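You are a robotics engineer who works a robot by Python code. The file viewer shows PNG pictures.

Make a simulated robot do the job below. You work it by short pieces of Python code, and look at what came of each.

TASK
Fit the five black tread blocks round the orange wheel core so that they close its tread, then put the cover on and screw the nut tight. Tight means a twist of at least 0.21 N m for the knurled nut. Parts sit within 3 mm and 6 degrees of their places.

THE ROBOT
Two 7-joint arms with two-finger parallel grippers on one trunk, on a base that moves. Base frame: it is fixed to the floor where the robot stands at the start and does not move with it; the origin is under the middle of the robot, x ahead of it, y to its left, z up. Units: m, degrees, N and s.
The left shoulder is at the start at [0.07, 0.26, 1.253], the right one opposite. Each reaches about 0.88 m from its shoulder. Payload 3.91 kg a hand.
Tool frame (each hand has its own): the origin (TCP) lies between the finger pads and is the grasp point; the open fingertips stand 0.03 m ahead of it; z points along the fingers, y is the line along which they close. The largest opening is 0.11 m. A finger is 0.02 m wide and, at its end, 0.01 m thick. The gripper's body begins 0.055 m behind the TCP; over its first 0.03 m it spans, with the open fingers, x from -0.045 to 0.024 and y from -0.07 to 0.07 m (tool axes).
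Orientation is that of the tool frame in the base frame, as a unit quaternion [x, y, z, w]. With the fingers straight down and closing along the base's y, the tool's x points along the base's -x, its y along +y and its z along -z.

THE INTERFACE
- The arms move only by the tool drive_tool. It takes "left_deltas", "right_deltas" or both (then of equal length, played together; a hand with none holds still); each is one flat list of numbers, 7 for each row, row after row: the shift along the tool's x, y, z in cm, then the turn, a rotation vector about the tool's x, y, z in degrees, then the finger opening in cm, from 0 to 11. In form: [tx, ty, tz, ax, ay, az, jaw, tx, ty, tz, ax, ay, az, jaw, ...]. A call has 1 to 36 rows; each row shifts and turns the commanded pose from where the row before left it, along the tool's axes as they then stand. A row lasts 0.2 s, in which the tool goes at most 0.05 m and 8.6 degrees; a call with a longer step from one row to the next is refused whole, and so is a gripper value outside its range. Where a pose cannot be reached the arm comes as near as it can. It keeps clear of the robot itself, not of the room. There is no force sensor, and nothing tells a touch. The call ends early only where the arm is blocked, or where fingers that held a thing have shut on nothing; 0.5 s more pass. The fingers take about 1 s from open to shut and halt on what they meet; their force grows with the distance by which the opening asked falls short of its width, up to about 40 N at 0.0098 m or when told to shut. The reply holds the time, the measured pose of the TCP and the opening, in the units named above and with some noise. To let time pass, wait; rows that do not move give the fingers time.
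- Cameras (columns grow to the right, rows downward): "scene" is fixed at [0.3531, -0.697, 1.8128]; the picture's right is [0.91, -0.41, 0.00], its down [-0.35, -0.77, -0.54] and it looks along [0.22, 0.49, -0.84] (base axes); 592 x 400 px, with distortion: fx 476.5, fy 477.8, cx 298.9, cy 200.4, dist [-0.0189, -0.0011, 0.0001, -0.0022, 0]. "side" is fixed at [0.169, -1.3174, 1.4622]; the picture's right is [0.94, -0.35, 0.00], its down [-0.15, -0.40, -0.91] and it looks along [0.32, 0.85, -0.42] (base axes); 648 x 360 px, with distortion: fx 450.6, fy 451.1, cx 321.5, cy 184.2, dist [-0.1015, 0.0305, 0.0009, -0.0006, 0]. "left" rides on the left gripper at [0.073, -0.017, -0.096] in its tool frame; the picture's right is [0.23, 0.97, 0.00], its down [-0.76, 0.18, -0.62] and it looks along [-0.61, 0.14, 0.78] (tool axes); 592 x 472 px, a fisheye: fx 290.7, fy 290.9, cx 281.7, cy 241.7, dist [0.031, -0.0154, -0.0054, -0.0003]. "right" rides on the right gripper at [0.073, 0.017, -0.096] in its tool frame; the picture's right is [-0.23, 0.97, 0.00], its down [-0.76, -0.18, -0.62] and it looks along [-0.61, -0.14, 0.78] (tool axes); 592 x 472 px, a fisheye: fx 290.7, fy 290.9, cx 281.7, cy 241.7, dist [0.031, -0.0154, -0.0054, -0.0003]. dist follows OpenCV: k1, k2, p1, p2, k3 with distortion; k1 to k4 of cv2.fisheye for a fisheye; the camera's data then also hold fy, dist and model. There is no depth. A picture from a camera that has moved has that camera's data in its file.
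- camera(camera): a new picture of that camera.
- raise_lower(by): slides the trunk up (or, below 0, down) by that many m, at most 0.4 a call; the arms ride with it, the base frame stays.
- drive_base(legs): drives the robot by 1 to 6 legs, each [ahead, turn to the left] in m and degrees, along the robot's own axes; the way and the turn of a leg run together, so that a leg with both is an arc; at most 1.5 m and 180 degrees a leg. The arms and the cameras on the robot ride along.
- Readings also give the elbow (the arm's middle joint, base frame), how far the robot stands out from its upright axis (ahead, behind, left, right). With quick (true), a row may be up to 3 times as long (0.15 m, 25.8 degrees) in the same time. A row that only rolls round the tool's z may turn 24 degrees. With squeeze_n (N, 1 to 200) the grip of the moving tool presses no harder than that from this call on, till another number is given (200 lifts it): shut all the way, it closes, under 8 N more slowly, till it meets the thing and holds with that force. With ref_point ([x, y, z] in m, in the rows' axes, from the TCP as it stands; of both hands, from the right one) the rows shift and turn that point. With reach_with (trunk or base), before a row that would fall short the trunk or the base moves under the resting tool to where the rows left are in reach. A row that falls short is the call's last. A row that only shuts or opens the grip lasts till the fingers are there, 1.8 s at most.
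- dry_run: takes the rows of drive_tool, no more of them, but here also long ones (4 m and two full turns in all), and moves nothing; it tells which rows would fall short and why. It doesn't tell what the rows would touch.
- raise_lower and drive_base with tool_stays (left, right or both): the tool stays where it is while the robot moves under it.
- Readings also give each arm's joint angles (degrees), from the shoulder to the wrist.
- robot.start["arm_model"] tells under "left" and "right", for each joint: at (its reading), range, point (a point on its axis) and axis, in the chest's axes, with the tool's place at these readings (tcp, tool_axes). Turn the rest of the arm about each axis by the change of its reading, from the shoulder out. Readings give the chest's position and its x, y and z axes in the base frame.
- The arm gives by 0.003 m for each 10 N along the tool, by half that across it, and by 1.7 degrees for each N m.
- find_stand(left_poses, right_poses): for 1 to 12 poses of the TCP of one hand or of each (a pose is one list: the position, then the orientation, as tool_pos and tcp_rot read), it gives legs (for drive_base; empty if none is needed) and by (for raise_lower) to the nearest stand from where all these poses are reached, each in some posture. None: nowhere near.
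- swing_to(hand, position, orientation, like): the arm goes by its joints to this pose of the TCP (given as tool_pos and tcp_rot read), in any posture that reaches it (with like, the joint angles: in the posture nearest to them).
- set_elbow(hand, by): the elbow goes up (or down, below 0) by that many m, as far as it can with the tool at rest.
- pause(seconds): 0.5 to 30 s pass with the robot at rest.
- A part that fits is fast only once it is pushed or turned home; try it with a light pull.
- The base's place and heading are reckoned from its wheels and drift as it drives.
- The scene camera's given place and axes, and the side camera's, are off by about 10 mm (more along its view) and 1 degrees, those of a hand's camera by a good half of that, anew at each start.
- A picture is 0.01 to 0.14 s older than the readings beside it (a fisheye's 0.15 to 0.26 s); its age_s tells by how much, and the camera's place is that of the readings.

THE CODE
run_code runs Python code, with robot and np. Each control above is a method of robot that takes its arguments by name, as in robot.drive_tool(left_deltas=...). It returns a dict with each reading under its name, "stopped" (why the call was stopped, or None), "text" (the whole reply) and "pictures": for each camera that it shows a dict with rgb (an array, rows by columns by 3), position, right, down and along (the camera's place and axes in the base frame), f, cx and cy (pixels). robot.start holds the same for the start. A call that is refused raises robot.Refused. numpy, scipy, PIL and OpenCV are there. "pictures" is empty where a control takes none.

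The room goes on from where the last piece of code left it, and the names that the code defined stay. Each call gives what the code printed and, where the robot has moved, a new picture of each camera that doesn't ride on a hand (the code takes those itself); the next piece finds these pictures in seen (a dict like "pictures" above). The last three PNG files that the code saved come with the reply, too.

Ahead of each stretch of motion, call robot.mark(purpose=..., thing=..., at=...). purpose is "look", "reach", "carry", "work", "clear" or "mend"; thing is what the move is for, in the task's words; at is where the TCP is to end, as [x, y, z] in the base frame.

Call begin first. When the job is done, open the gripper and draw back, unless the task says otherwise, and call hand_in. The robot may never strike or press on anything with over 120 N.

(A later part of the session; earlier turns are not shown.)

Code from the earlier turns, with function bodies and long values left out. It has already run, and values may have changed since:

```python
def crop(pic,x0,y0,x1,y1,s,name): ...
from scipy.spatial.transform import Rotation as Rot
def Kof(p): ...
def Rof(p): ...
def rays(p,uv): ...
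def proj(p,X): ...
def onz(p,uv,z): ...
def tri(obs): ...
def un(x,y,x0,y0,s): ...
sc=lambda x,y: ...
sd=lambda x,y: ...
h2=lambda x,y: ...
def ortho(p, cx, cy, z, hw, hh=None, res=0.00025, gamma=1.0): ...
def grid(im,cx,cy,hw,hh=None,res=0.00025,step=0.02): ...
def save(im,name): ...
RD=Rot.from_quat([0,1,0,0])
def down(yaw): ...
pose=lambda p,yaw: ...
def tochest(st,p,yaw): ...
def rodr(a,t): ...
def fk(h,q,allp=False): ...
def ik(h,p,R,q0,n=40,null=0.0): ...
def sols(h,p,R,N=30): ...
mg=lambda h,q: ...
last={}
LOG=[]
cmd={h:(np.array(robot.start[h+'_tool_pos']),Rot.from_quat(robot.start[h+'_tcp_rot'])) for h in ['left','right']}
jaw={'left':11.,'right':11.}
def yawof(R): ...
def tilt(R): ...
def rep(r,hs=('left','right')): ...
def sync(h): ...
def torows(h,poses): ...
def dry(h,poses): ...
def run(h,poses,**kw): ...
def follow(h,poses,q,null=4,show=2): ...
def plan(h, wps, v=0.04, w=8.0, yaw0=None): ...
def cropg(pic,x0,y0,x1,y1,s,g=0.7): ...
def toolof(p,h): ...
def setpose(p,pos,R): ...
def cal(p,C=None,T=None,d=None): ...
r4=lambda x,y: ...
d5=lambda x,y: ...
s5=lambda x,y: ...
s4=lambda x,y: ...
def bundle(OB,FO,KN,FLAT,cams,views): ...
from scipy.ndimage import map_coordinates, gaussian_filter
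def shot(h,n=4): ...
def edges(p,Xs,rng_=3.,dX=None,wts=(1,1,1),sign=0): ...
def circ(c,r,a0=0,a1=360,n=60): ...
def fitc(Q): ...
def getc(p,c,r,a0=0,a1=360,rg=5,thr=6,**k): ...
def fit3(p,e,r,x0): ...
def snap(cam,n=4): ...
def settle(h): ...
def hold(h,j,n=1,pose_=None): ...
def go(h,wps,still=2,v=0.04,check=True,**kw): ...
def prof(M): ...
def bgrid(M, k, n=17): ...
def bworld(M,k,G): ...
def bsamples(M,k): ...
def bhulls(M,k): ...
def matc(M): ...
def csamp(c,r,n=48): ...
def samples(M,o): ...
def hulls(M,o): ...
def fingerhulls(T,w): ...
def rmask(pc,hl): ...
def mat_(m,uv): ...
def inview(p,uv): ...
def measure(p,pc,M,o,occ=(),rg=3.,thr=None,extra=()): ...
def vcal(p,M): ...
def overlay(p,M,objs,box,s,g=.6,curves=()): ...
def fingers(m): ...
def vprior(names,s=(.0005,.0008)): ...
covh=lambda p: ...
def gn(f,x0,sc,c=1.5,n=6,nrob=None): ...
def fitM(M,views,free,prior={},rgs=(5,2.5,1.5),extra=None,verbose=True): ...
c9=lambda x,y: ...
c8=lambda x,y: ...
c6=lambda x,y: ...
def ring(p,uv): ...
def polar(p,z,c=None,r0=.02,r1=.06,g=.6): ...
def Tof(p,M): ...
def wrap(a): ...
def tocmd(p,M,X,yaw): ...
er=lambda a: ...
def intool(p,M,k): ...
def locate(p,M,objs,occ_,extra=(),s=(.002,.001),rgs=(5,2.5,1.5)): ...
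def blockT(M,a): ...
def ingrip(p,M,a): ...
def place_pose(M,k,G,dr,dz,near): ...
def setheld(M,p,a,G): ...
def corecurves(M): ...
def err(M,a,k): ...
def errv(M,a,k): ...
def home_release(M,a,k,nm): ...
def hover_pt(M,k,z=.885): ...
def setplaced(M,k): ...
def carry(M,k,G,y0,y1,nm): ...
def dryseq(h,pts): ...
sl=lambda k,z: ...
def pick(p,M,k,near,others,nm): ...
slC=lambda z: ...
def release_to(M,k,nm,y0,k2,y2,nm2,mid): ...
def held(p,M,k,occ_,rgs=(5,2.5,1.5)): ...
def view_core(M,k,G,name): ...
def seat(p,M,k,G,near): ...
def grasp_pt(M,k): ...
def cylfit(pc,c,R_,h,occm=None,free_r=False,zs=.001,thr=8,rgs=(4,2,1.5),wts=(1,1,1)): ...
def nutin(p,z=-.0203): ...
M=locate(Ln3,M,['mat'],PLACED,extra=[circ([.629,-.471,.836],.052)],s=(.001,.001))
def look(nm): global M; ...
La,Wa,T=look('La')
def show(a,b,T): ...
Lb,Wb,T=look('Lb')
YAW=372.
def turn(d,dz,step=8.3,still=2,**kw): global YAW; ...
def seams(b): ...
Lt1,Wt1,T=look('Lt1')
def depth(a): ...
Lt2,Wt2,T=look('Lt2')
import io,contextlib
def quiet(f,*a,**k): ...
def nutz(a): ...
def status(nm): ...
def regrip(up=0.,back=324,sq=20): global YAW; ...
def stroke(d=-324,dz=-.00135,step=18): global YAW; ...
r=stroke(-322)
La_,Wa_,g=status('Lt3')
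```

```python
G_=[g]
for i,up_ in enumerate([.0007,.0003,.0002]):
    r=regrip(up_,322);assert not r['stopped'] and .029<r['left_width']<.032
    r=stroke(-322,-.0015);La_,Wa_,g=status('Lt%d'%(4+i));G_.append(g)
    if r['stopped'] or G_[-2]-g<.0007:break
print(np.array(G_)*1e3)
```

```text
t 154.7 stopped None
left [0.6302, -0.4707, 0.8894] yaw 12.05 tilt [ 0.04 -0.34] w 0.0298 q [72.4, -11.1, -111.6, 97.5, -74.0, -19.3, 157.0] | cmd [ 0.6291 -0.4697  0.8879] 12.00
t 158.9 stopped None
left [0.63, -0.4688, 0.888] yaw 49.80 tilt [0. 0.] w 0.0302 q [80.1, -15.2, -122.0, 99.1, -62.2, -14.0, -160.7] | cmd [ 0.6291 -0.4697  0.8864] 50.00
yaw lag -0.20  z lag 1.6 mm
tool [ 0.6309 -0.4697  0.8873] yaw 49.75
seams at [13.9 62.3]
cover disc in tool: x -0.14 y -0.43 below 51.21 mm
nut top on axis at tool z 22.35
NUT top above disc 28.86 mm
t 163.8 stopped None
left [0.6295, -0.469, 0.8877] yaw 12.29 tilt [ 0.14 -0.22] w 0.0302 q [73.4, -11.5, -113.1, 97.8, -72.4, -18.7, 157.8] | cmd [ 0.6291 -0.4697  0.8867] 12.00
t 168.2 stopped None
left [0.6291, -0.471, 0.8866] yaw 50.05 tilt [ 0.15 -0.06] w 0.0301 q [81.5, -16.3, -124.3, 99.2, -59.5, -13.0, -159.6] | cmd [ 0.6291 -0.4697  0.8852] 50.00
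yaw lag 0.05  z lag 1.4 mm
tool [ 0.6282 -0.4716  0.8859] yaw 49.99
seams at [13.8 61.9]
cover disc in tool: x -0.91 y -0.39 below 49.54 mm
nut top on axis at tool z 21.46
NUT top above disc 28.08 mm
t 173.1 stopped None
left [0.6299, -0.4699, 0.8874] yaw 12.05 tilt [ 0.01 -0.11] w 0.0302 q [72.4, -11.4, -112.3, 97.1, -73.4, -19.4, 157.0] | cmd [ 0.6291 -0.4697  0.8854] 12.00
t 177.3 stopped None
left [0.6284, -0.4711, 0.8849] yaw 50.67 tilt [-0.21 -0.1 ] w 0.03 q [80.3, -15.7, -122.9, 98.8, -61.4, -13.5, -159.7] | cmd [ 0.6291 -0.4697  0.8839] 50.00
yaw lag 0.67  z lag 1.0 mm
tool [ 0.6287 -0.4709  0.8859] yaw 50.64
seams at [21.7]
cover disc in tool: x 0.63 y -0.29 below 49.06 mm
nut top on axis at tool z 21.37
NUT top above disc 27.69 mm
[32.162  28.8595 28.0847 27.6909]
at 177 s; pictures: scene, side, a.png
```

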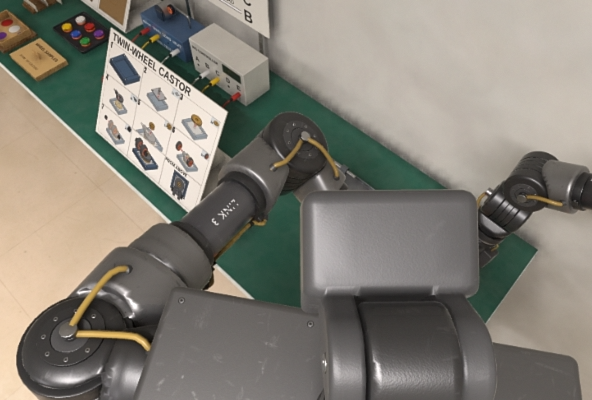

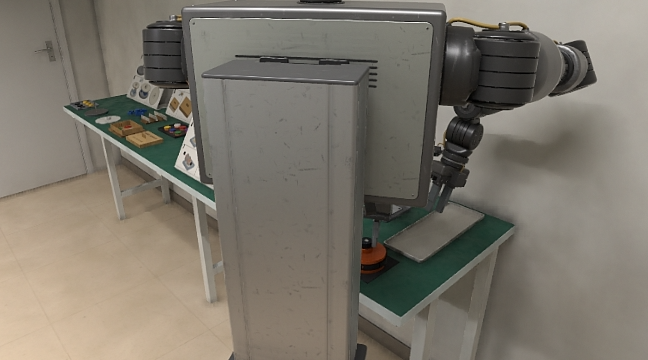

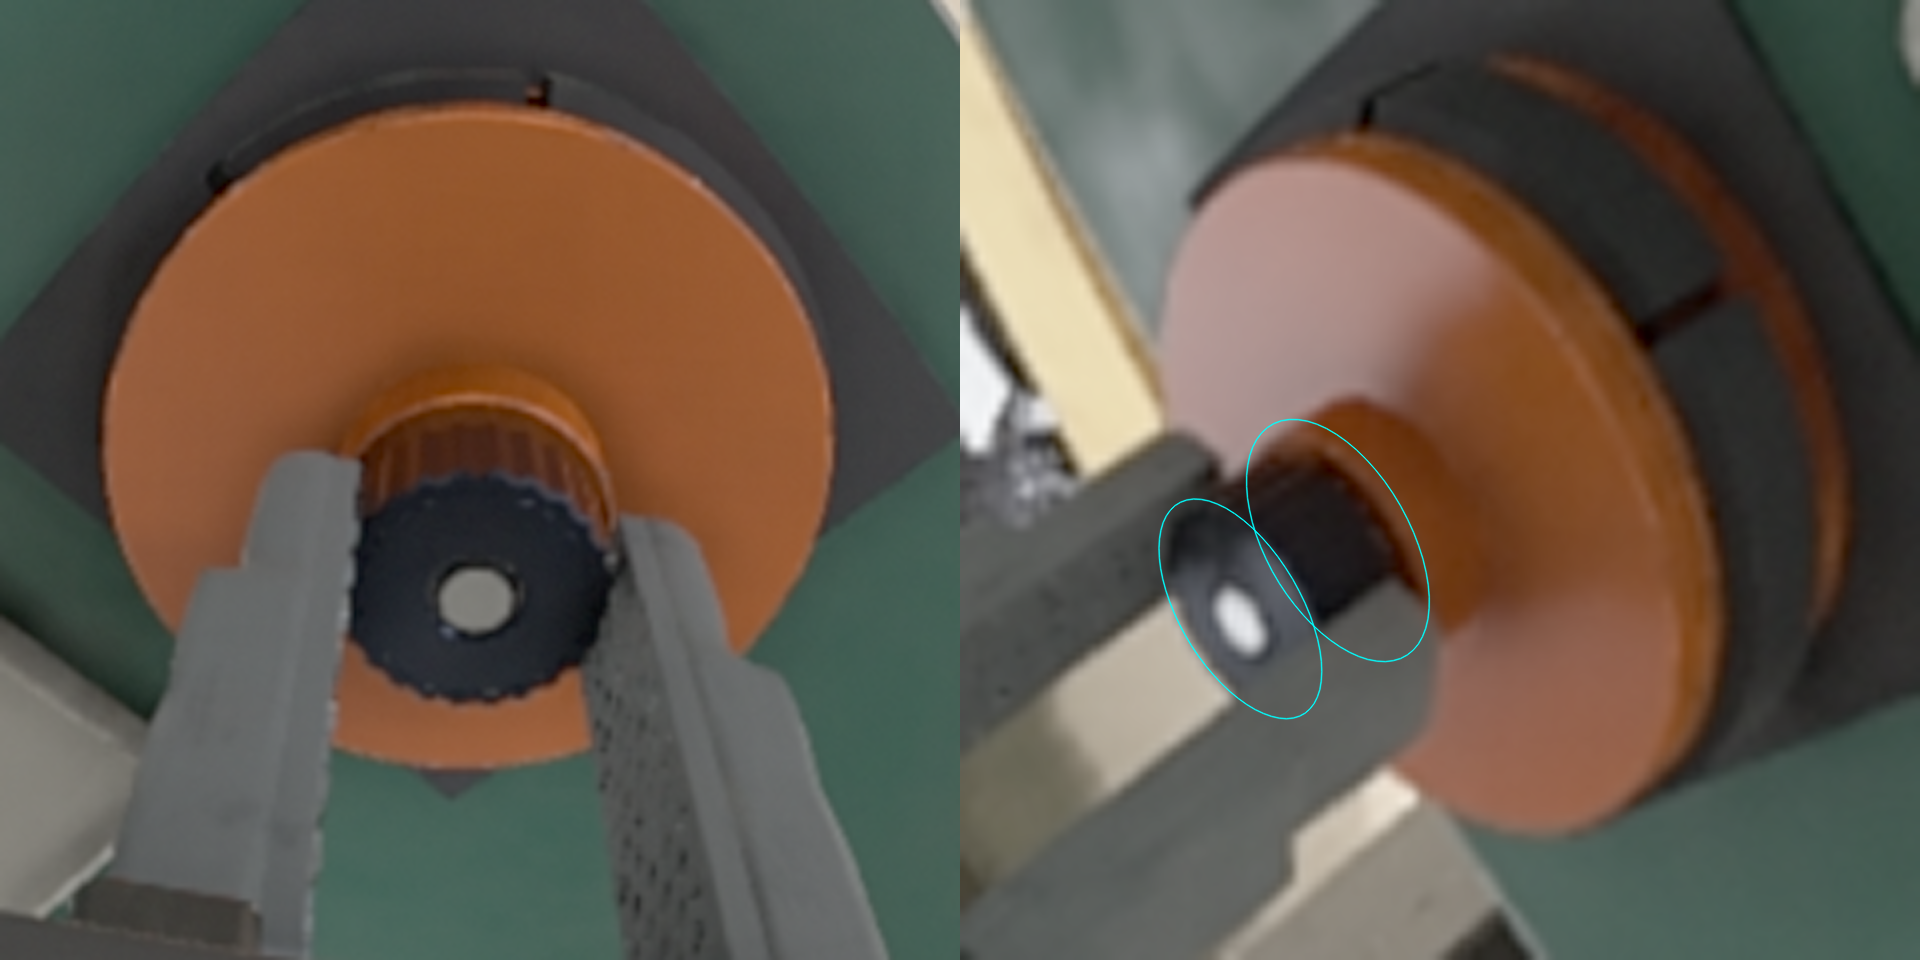

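```python
from scipy.signal import find_peaks
def seamsL(a):
    pc=vcal(a,M);tp,tR=Tof(a,M);T0=(tp,tR)
    x=quiet(cylfit,pc,[.629,-.4715,.8363],.050,.007,rmask(pc,fingerhulls(T0,a['w'])),zs=.0005,wts=(1,0,0),thr=15)
    d=pc['position']-x[:3];b=np.degrees(np.arctan2(d[1],d[0]))%360;an=np.arange(b-65,b+65,.05);I=0
    for r_,z in[(.0535,.8253),(.0525,.8258),(.054,.824)]:
        uv=proj(pc,np.c_[x[0]+r_*np.cos(np.radians(an)),x[1]+r_*np.sin(np.radians(an)),np.full(len(an),z)]);I=I+map_coordinates(a['rgb'][...,2].astype(float),[uv[:,1],uv[:,0]],order=3)/3
    k,_=find_peaks(-gaussian_filter(I,16),prominence=4);print('wheel centre',x[:3],'seams',(an[k]%360).round(1));return an[k]%360
def knurl(a):
    pt=cal(a,T=(np.zeros(3),RD));x=quiet(cylfit,pt,[0,0,-.0212],.0156,.0125,rmask(pt,fingerhulls((np.zeros(3),RD),a['w'])),zs=.0005)
    an=np.arange(-45,50,.5);uv=proj(pt,np.c_[x[0]+.0156*np.cos(np.radians(an)),x[1]+.0156*np.sin(np.radians(an)),np.full(len(an),x[2])]);I=map_coordinates(a['rgb'][...,0].astype(float),[uv[:,1],uv[:,0]],order=3);I-=gaussian_filter(I,16)
    c=(I*np.hanning(len(I))*np.exp(1j*24*np.radians(an))).sum();print('knurl phase in grip %.1f deg (period 15), strength %.0f'%(np.degrees(np.angle(c))/24,abs(c)))
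for a in (Lb,Lt1,Lt2,La_):seamsL(a);knurl(a)
T=Tof(La_,M);wb=vcal(Wa_,M)
x=cylfit(wb,[.629,-.472,.8363],.050,.008,rmask(wb,fingerhulls(T,.0305)+[circ([.629,-.472,.864],.018)]),zs=.0005)
c=x[:2];cs=[circ([*c,.848],.0177),circ([*c,.8363],.0177,-60,100),circ([*c,.849],.0157,-60,100),circ([*c,.8625],.0150)]
D6=shot('side',6)
save(np.hstack([cropg(Wa_,70,135,140,205,12,.5),overlay(Wa_,M,[],(70,135,140,205),12,.5,curves=cs)]),'a.png');save(cropg(D6,350,220,400,280,14,.6),'b.png')
```

```text
wheel centre [ 0.6292 -0.4708  0.8365] seams [157.1 218.2]
knurl phase in grip 4.6 deg (period 15), strength 611
wheel centre [ 0.6293 -0.4703  0.8364] seams [62.4]
knurl phase in grip 5.6 deg (period 15), strength 652
wheel centre [ 0.6292 -0.4715  0.8361] seams [216.4 300.9]
knurl phase in grip 6.2 deg (period 15), strength 625
wheel centre [ 0.6284 -0.4714  0.8365] seams [233.3 281.6]
knurl phase in grip -2.8 deg (period 15), strength 668
cyl [ 628.19 -473.02  836.52   50.12    8.47] [0.69 0.28 0.42 0.13 0.35] 37 0.11
at 177 s; pictures: a.png, b.png
```

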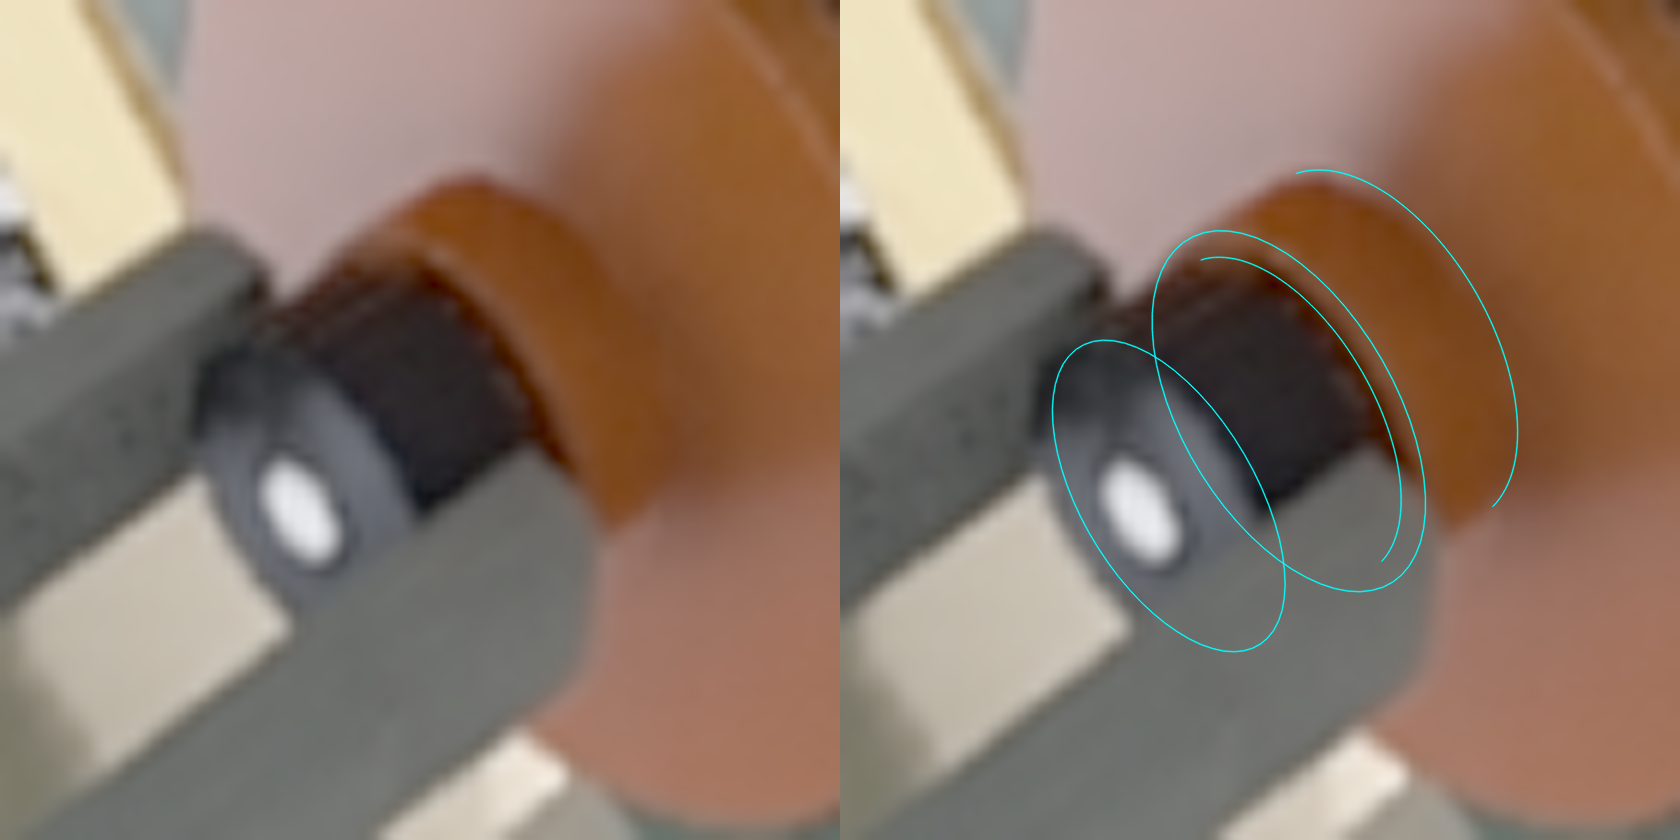

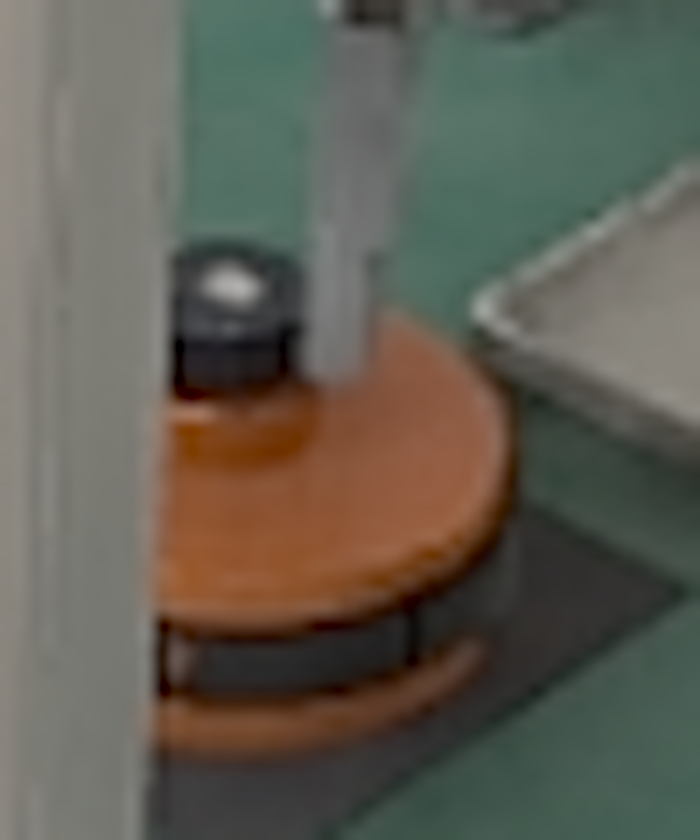

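```python
import inspect
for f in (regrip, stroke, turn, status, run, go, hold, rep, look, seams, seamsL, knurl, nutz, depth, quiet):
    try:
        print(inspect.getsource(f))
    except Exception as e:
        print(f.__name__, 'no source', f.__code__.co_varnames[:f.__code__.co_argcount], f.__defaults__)
print(cmd, jaw, YAW)
r = status('now')
print(r[2])
```

```text
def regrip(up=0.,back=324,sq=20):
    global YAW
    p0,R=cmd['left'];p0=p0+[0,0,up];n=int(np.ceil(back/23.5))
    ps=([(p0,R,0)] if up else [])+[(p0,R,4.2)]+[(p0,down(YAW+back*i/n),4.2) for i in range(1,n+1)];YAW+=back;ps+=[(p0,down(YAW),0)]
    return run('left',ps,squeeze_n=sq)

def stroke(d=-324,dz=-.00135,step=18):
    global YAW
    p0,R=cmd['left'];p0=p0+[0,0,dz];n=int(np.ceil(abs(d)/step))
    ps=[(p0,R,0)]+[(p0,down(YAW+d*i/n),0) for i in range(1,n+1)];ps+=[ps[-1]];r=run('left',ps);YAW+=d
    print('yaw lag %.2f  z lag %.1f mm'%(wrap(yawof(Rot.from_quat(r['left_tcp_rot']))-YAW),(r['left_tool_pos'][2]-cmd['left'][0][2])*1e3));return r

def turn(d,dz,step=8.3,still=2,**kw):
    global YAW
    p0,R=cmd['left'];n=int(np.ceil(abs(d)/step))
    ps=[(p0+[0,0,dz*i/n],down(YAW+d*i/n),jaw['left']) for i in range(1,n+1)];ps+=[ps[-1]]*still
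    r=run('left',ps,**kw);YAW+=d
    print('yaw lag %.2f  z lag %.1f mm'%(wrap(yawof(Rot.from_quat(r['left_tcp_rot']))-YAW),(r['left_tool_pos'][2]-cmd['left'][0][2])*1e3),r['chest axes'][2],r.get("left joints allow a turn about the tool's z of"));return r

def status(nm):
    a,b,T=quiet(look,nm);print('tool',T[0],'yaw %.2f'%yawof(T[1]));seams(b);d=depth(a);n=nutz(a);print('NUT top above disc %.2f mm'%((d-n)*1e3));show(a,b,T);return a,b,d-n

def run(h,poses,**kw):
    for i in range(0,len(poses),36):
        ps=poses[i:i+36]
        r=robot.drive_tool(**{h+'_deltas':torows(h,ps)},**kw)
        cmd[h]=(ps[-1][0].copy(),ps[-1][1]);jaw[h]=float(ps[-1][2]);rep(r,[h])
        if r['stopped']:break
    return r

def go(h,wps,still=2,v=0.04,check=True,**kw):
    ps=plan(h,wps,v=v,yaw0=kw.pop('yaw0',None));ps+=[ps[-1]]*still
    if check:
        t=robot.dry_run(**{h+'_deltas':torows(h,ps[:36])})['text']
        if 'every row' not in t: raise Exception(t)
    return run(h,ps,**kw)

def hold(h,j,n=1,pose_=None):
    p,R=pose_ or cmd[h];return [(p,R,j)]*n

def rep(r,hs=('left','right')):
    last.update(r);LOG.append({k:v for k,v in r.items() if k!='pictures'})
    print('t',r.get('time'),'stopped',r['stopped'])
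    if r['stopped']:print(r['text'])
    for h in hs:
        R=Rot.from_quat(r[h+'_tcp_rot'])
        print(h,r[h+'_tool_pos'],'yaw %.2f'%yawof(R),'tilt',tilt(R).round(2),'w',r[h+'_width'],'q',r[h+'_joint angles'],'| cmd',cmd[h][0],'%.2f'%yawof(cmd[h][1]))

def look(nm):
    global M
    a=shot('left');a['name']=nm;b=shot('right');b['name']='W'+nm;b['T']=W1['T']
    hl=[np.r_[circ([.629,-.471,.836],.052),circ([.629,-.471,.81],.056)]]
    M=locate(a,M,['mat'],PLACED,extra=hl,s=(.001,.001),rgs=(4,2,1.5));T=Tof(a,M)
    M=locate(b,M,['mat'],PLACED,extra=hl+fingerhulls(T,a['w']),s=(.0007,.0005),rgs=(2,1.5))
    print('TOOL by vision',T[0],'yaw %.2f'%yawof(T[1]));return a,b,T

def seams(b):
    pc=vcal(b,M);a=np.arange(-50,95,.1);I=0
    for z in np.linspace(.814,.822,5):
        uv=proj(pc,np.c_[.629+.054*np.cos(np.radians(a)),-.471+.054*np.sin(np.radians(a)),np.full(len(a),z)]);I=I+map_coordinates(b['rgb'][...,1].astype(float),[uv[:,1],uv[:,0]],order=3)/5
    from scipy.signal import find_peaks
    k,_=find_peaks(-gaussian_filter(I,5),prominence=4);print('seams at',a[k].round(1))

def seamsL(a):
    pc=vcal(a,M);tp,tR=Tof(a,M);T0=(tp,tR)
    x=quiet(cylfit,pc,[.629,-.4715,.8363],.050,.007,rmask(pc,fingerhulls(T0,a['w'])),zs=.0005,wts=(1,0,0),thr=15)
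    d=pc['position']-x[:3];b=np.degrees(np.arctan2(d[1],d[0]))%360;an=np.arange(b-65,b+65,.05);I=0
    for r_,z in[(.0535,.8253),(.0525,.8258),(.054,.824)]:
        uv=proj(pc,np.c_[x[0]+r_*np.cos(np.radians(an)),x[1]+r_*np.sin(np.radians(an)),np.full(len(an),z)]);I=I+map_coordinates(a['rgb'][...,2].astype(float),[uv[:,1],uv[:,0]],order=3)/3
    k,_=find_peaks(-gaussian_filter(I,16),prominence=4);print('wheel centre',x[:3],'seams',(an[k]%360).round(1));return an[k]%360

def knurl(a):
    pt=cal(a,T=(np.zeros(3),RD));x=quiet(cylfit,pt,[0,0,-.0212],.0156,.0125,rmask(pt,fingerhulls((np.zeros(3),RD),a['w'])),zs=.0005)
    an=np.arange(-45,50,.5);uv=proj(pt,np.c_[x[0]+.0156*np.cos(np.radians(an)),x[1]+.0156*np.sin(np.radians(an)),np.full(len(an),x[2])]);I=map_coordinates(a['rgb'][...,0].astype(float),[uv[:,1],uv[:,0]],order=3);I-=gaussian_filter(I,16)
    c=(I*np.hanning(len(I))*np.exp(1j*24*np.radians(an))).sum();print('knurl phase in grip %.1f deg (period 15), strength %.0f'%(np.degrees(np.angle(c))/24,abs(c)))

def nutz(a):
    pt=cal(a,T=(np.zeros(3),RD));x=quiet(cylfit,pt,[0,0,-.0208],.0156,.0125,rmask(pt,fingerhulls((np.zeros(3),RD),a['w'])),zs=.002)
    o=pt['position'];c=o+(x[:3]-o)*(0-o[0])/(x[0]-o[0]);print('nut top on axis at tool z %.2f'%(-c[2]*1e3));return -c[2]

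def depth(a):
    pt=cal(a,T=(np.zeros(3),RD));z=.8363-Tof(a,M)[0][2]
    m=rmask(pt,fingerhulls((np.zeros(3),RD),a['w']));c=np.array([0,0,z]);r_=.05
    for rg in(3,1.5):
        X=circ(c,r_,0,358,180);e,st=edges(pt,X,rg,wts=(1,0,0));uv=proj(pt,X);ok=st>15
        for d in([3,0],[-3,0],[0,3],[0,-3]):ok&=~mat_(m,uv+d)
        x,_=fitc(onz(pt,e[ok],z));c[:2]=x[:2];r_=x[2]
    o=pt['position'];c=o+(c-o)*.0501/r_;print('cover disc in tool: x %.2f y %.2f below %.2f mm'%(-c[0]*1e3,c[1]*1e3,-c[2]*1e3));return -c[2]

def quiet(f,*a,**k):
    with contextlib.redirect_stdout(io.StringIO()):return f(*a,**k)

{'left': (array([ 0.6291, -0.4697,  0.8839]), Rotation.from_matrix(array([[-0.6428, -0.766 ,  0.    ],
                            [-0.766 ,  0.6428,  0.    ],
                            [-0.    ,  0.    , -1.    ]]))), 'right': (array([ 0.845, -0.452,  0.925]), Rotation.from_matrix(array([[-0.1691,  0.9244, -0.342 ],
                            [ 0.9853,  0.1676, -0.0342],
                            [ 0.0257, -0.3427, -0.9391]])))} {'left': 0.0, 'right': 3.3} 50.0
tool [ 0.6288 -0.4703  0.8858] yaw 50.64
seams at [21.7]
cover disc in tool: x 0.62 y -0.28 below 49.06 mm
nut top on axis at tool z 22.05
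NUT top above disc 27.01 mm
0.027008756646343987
at 177 s; pictures: a.png
```

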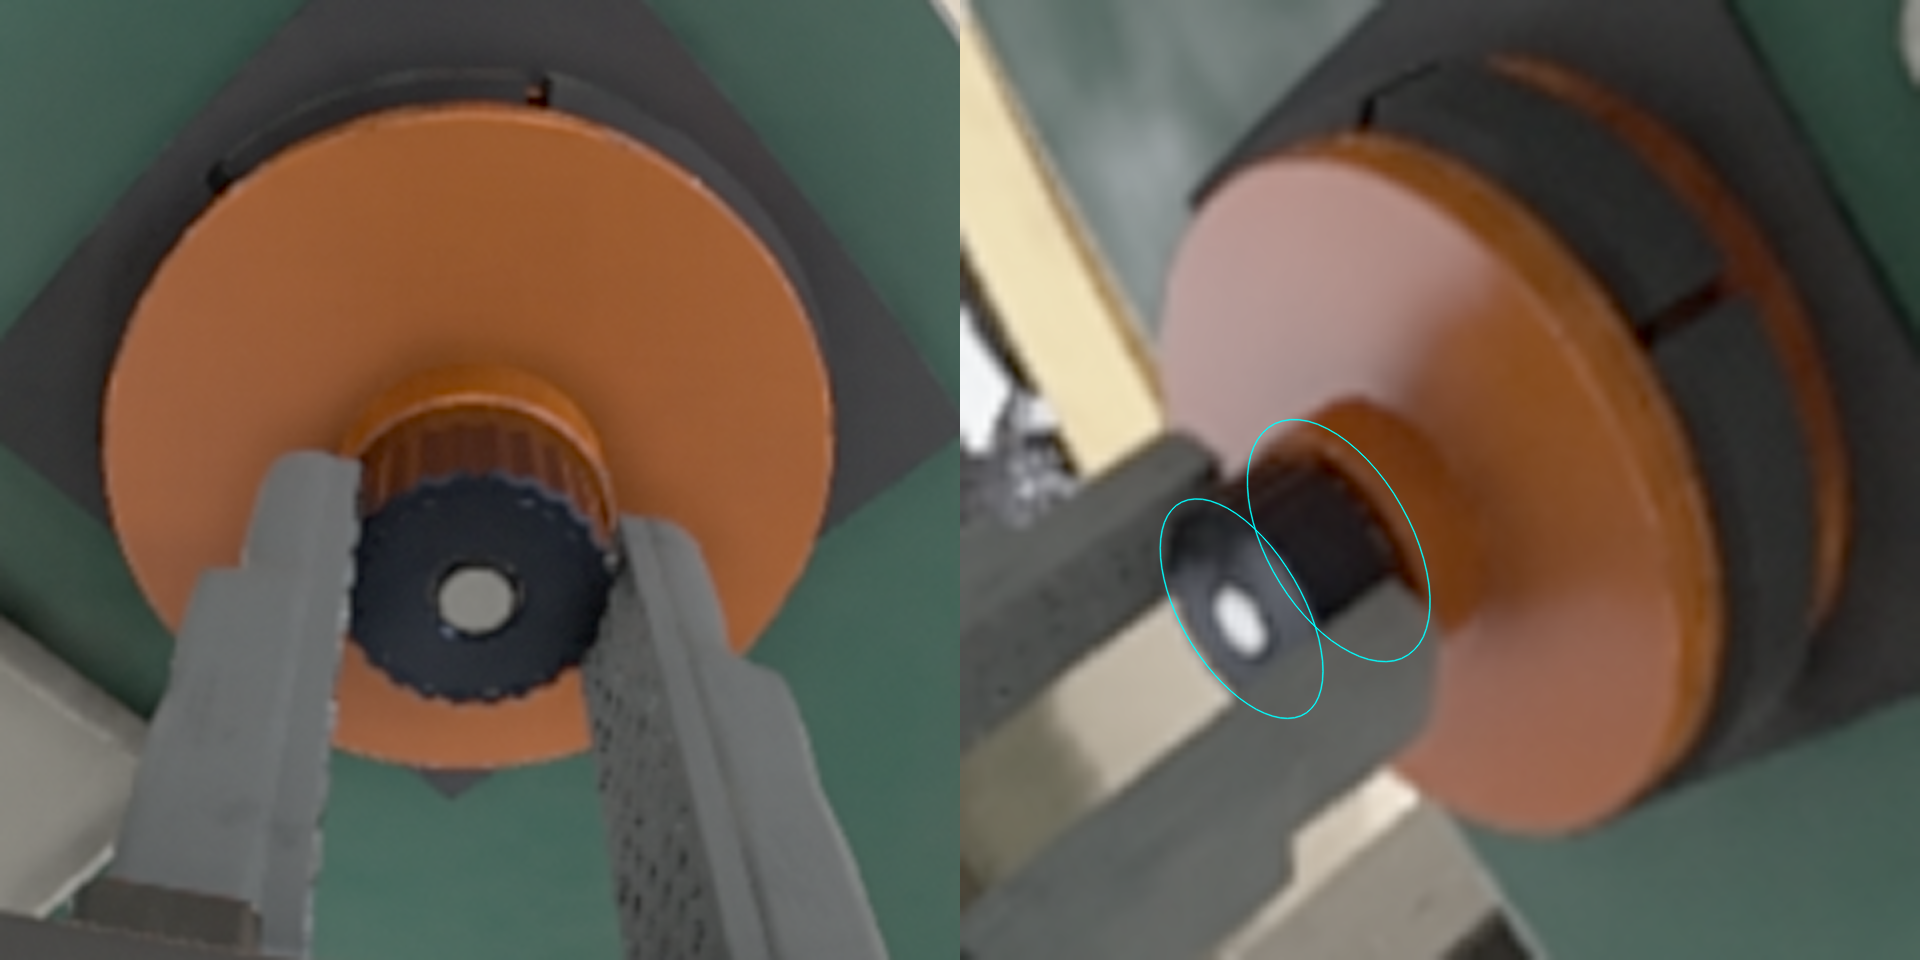

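```python
bs=[shot('right') for _ in range(6)]
b=dict(bs[0]); b['rgb']=np.mean([x['rgb'].astype(float) for x in bs],0).astype(np.uint8)
pc=vcal(r[1],M); uv=proj(pc,np.array([[.6285,-.4715,.850]]))[0]; print(uv)
x0,y0=int(uv[0]-40),int(uv[1]-40)
from PIL import Image
im=np.mean([x['rgb'].astype(float) for x in bs],0)[y0:y0+80,x0:x0+80]
im=(255*(im/255)**0.6).astype(np.uint8)
Image.fromarray(im).resize((1120,1120),Image.BICUBIC).save('z.png')
print(last['text'])
```

```text
frame drift [0.03 0.03 0.03] [0. 0. 0.]
shot right cam-tool [ 0.8462 -0.4517  0.9227] -79.96 [-19.56  -1.51]
frame drift [0.03 0.04 0.03] [0. 0. 0.]
shot right cam-tool [ 0.8462 -0.4517  0.9227] -79.96 [-19.56  -1.51]
frame drift [0.03 0.05 0.04] [0. 0. 0.]
shot right cam-tool [ 0.8462 -0.4517  0.9227] -79.96 [-19.56  -1.51]
frame drift [0.03 0.03 0.03] [0. 0. 0.]
shot right cam-tool [ 0.8462 -0.4517  0.9227] -79.96 [-19.56  -1.51]
frame drift [0.03 0.04 0.03] [0. 0. 0.]
shot right cam-tool [ 0.8462 -0.4517  0.9227] -79.96 [-19.56  -1.51]
frame drift [0.03 0.03 0.04] [0. 0. 0.]
shot right cam-tool [ 0.8462 -0.4517  0.9227] -79.96 [-19.56  -1.51]
[105.0062 168.7216]
time: 177.3
left_tool_pos: [0.6284, -0.4711, 0.8849]
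left_tcp_rot: [-0.428, 0.904, 0.0, -0.002]
left_width: 0.03
left_joint angles: [80.3, -15.7, -122.9, 98.8, -61.4, -13.5, -159.7]
left_elbow: [0.5385, -0.2859, 1.2683]
right_tool_pos: [0.8453, -0.4517, 0.9233]
right_tcp_rot: [0.632, 0.755, -0.122, -0.124]
right_width: 0.0333
right_joint angles: [84.0, 33.0, -116.5, 94.5, -53.7, 11.6, -75.1]
right_elbow: [0.9923, -0.6411, 1.2961]
left joints allow a turn about the tool's z of: [10.0, -340.0]
trunk travel left (down, up): [-0.854, 0.086]
robot x, y, heading: [0.4019, -0.7057, 54.1]
stands out: [0.58, 0.284, 0.33, 0.524]
chest position: [0.3999, -0.7058, 1.3431]
chest axes: [[0.5872, 0.8095, 0.0], [-0.8095, 0.5872, 0.0004], [0.0003, -0.0002, 1.0]]
at 177 s; pictures: z.png
```

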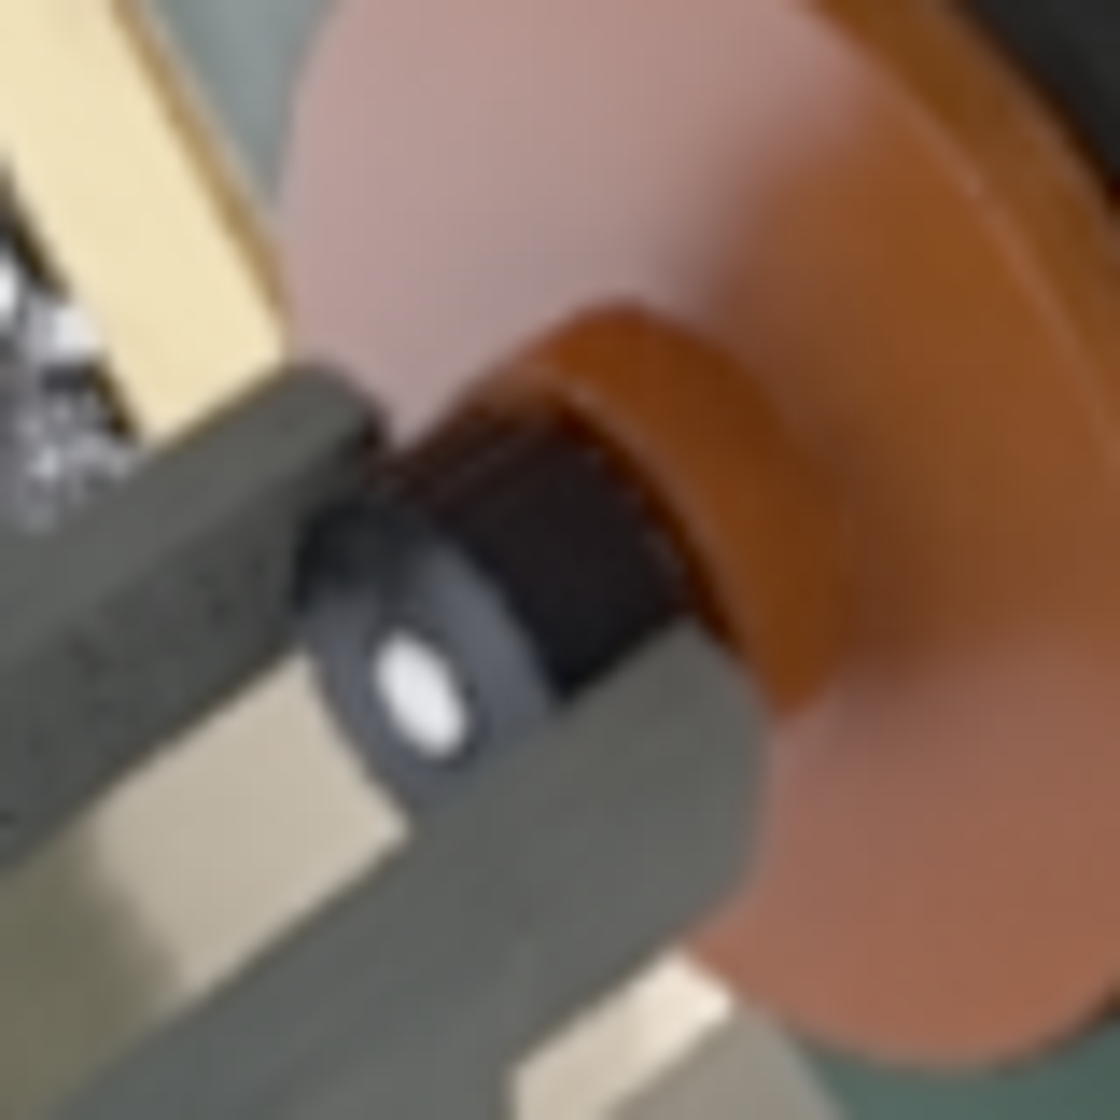

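```python
robot.mark(purpose="work",thing="knurled nut",at=[0.6291,-0.4697,0.880])
r0=regrip(0.,322,sq=40)
print('yaw lag %.2f  z lag %.1f mm'%(wrap(yawof(Rot.from_quat(r0['left_tcp_rot']))-YAW),(r0['left_tool_pos'][2]-cmd['left'][0][2])*1e3))
import time; time.sleep(0.4)
a,b,hn=status('t0'); seamsL(a); knurl(a)
```

```text
t 181.9 stopped None
left [0.6279, -0.4719, 0.8845] yaw 12.06 tilt [ 0.13 -0.1 ] w 0.03 q [71.3, -11.0, -111.4, 96.7, -74.4, -20.2, 156.4] | cmd [ 0.6291 -0.4697  0.8839] 12.00
yaw lag 0.06  z lag 0.6 mm
tool [ 0.628  -0.4717  0.8843] yaw 12.05
seams at [17.1 74.9]
cover disc in tool: x 0.29 y -0.44 below 47.67 mm
nut top on axis at tool z 20.01
NUT top above disc 27.66 mm
wheel centre [ 0.628  -0.4722  0.8365] seams [161.1 189.6 216.7 234. ]
knurl phase in grip 4.3 deg (period 15), strength 443
at 182 s; pictures: scene, side, a.png
```

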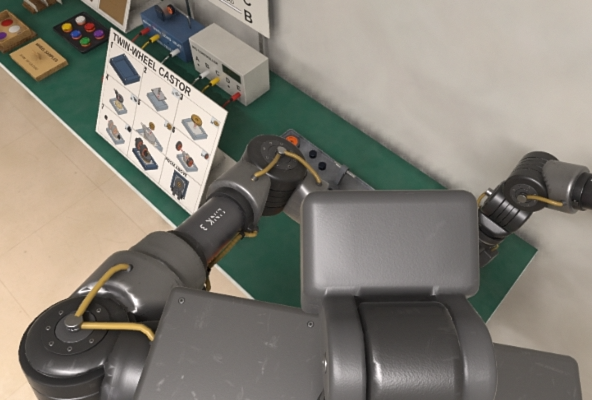

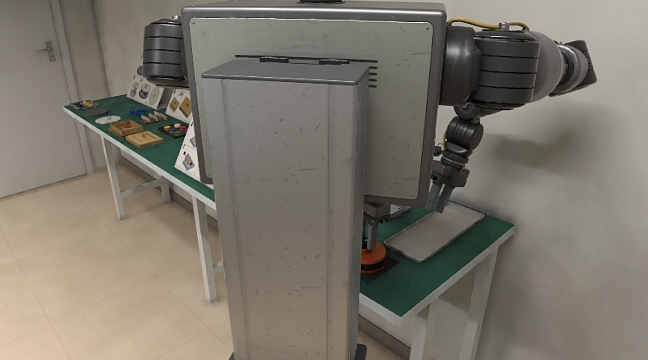

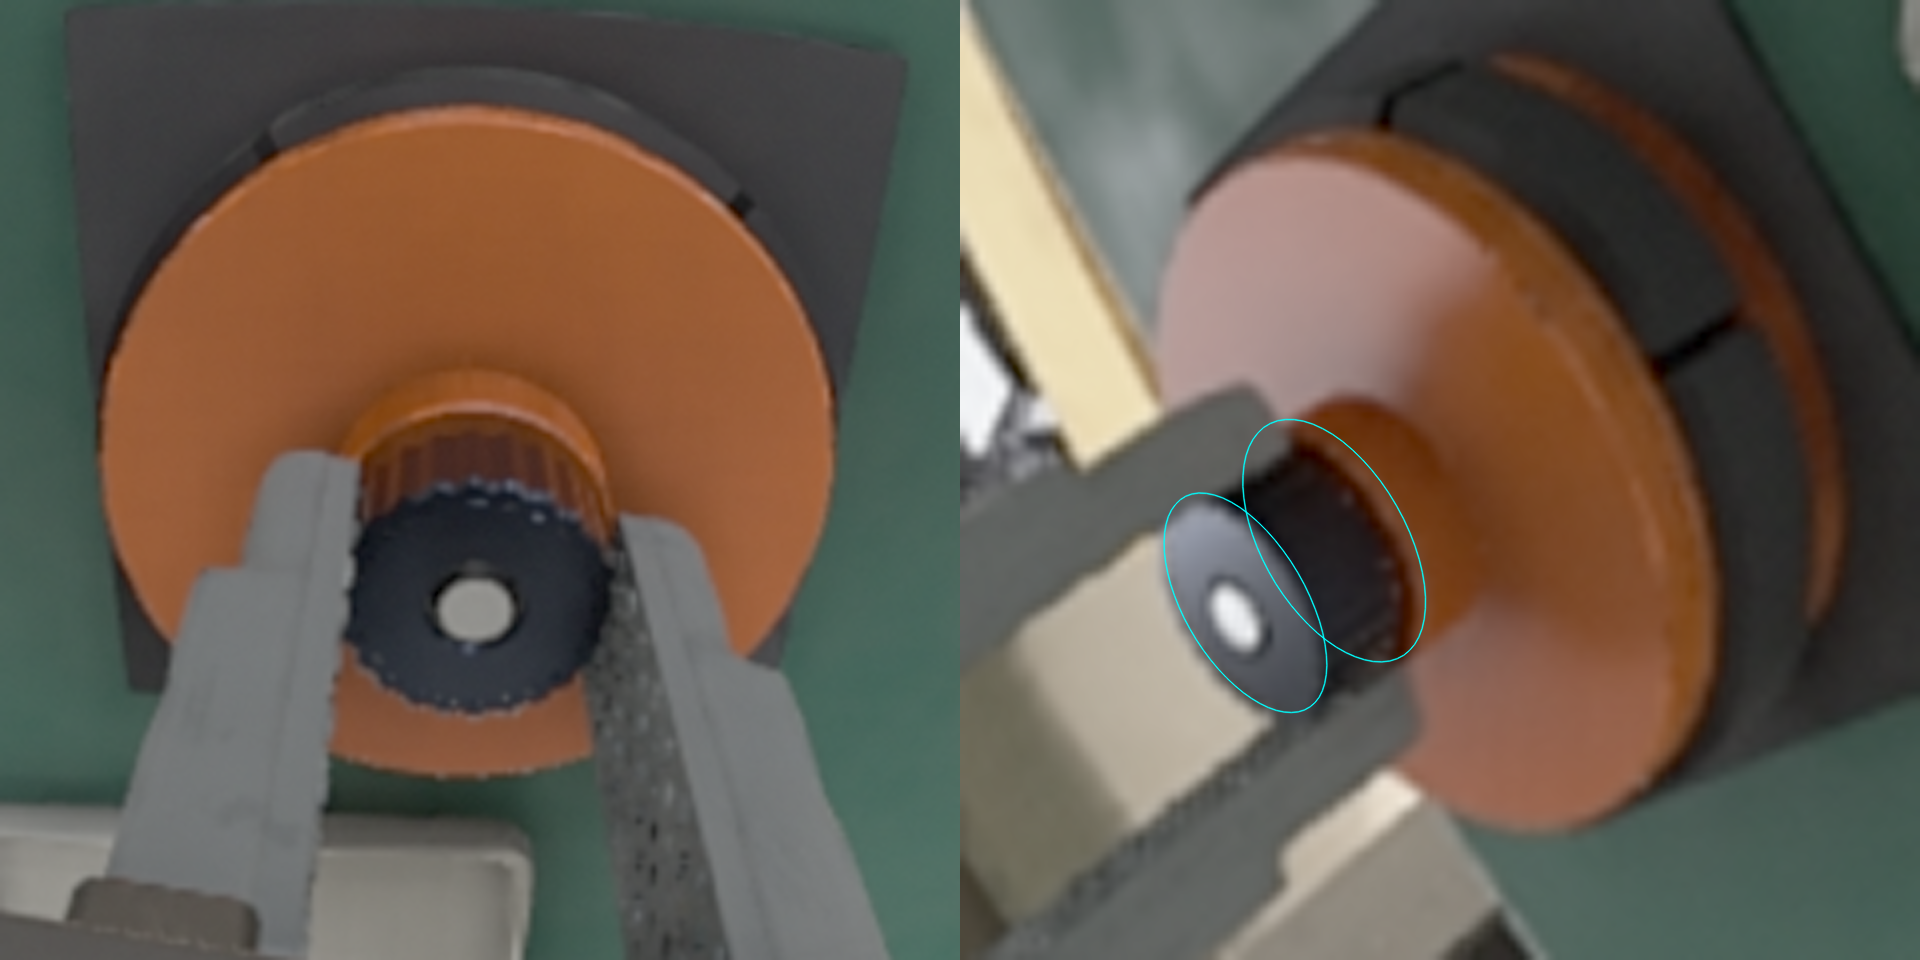

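```python
def pressturn(dz0,d,dz=0.,step=8.3,still=3):
    global YAW
    p0,R=cmd['left'];p0=p0+[0,0,dz0];n=int(np.ceil(abs(d)/step))
    ps=([(p0,R,0)]*2 if dz0 else [])+[(p0+[0,0,dz*i/n],down(YAW+d*i/n),0) for i in range(1,n+1)];ps+=[ps[-1]]*still
    r=run('left',ps);YAW+=d
    print('yaw lag %.2f  z lag %.1f mm'%(wrap(yawof(Rot.from_quat(r['left_tcp_rot']))-YAW),(r['left_tool_pos'][2]-cmd['left'][0][2])*1e3));return r
r1=pressturn(-.004,-50)
a,b,hn=status('t1'); seamsL(a); knurl(a)
```

```text
t 184.4 stopped None
left [0.6293, -0.469, 0.8836] yaw -37.20 tilt [-0.04 -0.11] w 0.0299 q [75.6, -12.9, -116.9, 97.5, -68.1, -16.9, 109.2] | cmd [ 0.6291 -0.4697  0.8799] -38.00
yaw lag 0.80  z lag 3.7 mm
tool [ 0.6291 -0.4701  0.8837] yaw -37.19
seams at [-23.8  36.6]
cover disc in tool: x 0.33 y -0.55 below 47.49 mm
nut top on axis at tool z 19.83
NUT top above disc 27.66 mm
wheel centre [ 0.6286 -0.4705  0.8363] seams [119.7 161.  192.5]
knurl phase in grip 7.2 deg (period 15), strength 236
at 184 s; pictures: scene, side, a.png
```

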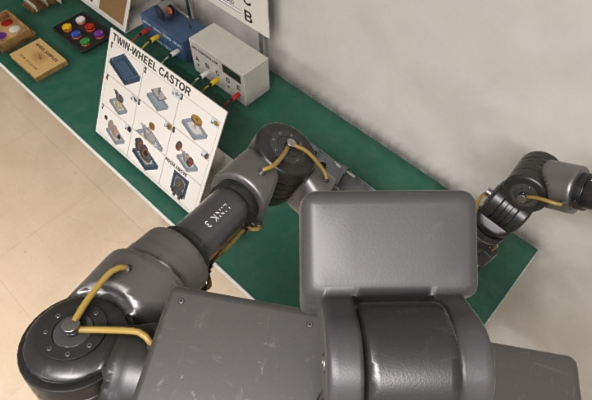

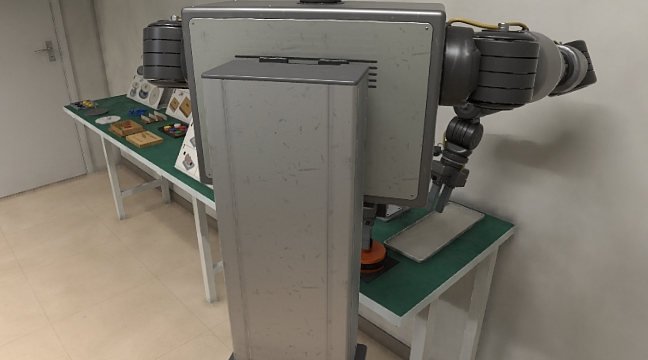

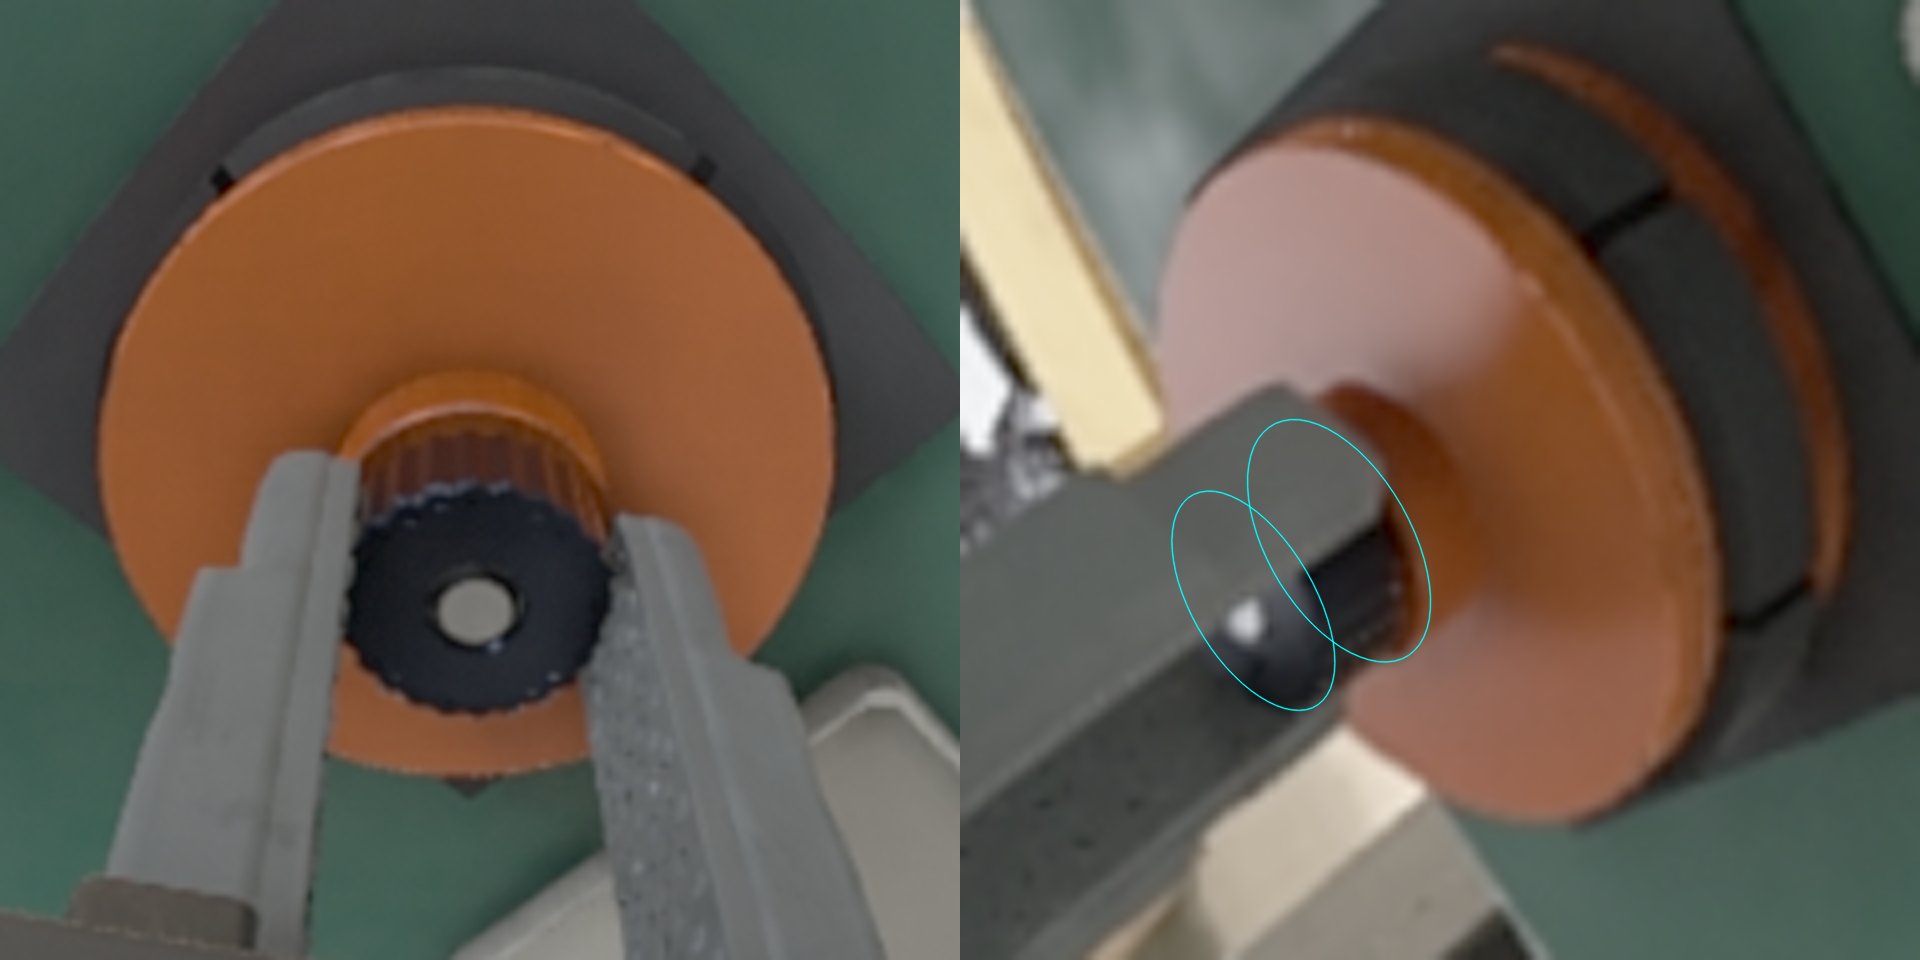

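```python
for L in LOG[-16:]:
    R=Rot.from_quat(L['left_tcp_rot']);print(L['time'],L['left_tool_pos'],'yaw %.2f'%yawof(R),L['left_width'],L['left_joint angles'])
for i in range(3):
    a=quiet(shot,'left'); knurl(a)
```

```text
131.2 [0.6293, -0.4706, 0.9089] yaw 12.05 0.0305 [76.7, -12.1, -112.7, 100.7, -72.4, -16.4, 160.7]
132.7 [0.6292, -0.4687, 0.8943] yaw 11.93 0.0305 [75.2, -11.8, -113.9, 98.9, -71.2, -17.5, 158.8]
133.3 [0.628, -0.47, 0.8917] yaw 11.93 0.0305 [74.8, -12.0, -114.2, 98.5, -71.2, -17.6, 158.5]
133.8 [0.628, -0.47, 0.8917] yaw 11.93 0.0305 [74.9, -12.0, -114.1, 98.5, -71.2, -17.6, 158.5]
137.3 [0.6283, -0.4699, 0.8912] yaw -111.70 0.0305 [78.0, -13.8, -118.6, 98.8, -66.3, -15.4, 36.6]
140.0 [0.63, -0.4694, 0.8902] yaw 50.31 0.0305 [80.4, -15.2, -121.8, 99.3, -62.4, -13.7, -159.9]
144.7 [0.6304, -0.4699, 0.8892] yaw 12.29 0.0307 [72.9, -11.4, -112.4, 97.6, -73.2, -19.1, 157.7]
149.4 [0.6294, -0.4695, 0.8878] yaw 50.16 0.0305 [80.2, -15.3, -122.1, 99.0, -62.0, -13.5, -160.3]
154.7 [0.6302, -0.4707, 0.8894] yaw 12.05 0.0298 [72.4, -11.1, -111.6, 97.5, -74.0, -19.3, 157.0]
158.9 [0.63, -0.4688, 0.888] yaw 49.80 0.0302 [80.1, -15.2, -122.0, 99.1, -62.2, -14.0, -160.7]
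163.8 [0.6295, -0.469, 0.8877] yaw 12.29 0.0302 [73.4, -11.5, -113.1, 97.8, -72.4, -18.7, 157.8]
168.2 [0.6291, -0.471, 0.8866] yaw 50.05 0.0301 [81.5, -16.3, -124.3, 99.2, -59.5, -13.0, -159.6]
173.1 [0.6299, -0.4699, 0.8874] yaw 12.05 0.0302 [72.4, -11.4, -112.3, 97.1, -73.4, -19.4, 157.0]
177.3 [0.6284, -0.4711, 0.8849] yaw 50.67 0.03 [80.3, -15.7, -122.9, 98.8, -61.4, -13.5, -159.7]
181.9 [0.6279, -0.4719, 0.8845] yaw 12.06 0.03 [71.3, -11.0, -111.4, 96.7, -74.4, -20.2, 156.4]
184.4 [0.6293, -0.469, 0.8836] yaw -37.20 0.0299 [75.6, -12.9, -116.9, 97.5, -68.1, -16.9, 109.2]
knurl phase in grip 7.3 deg (period 15), strength 245
knurl phase in grip 7.2 deg (period 15), strength 302
knurl phase in grip 7.0 deg (period 15), strength 224
at 184 s; pictures: none, as the robot has not moved
```

```python
robot.mark(purpose="work",thing="knurled nut",at=[0.6291,-0.4697,0.883])
r2=pressturn(-.0027,-186,step=11,still=3)
a,b,hn=status('t2'); seamsL(a); knurl(a)
```

```text
t 188.9 stopped None
left [0.6311, -0.4705, 0.8808] yaw 136.67 tilt [ 0.17 -0.19] w 0.0295 q [76.1, -13.5, -118.6, 97.1, -66.2, -16.6, -76.8] | cmd [ 0.6291 -0.4697  0.8772] 136.00
yaw lag 0.67  z lag 3.6 mm
tool [ 0.631  -0.4716  0.8805] yaw 136.73
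seams at [-35.3  38.2]
cover disc in tool: x 0.03 y -0.70 below 44.22 mm
nut top on axis at tool z 18.02
NUT top above disc 26.19 mm
wheel centre [ 0.6317 -0.4712  0.8363] seams [327.1]
knurl phase in grip 7.0 deg (period 15), strength 7
at 189 s; pictures: scene, side, a.png
```

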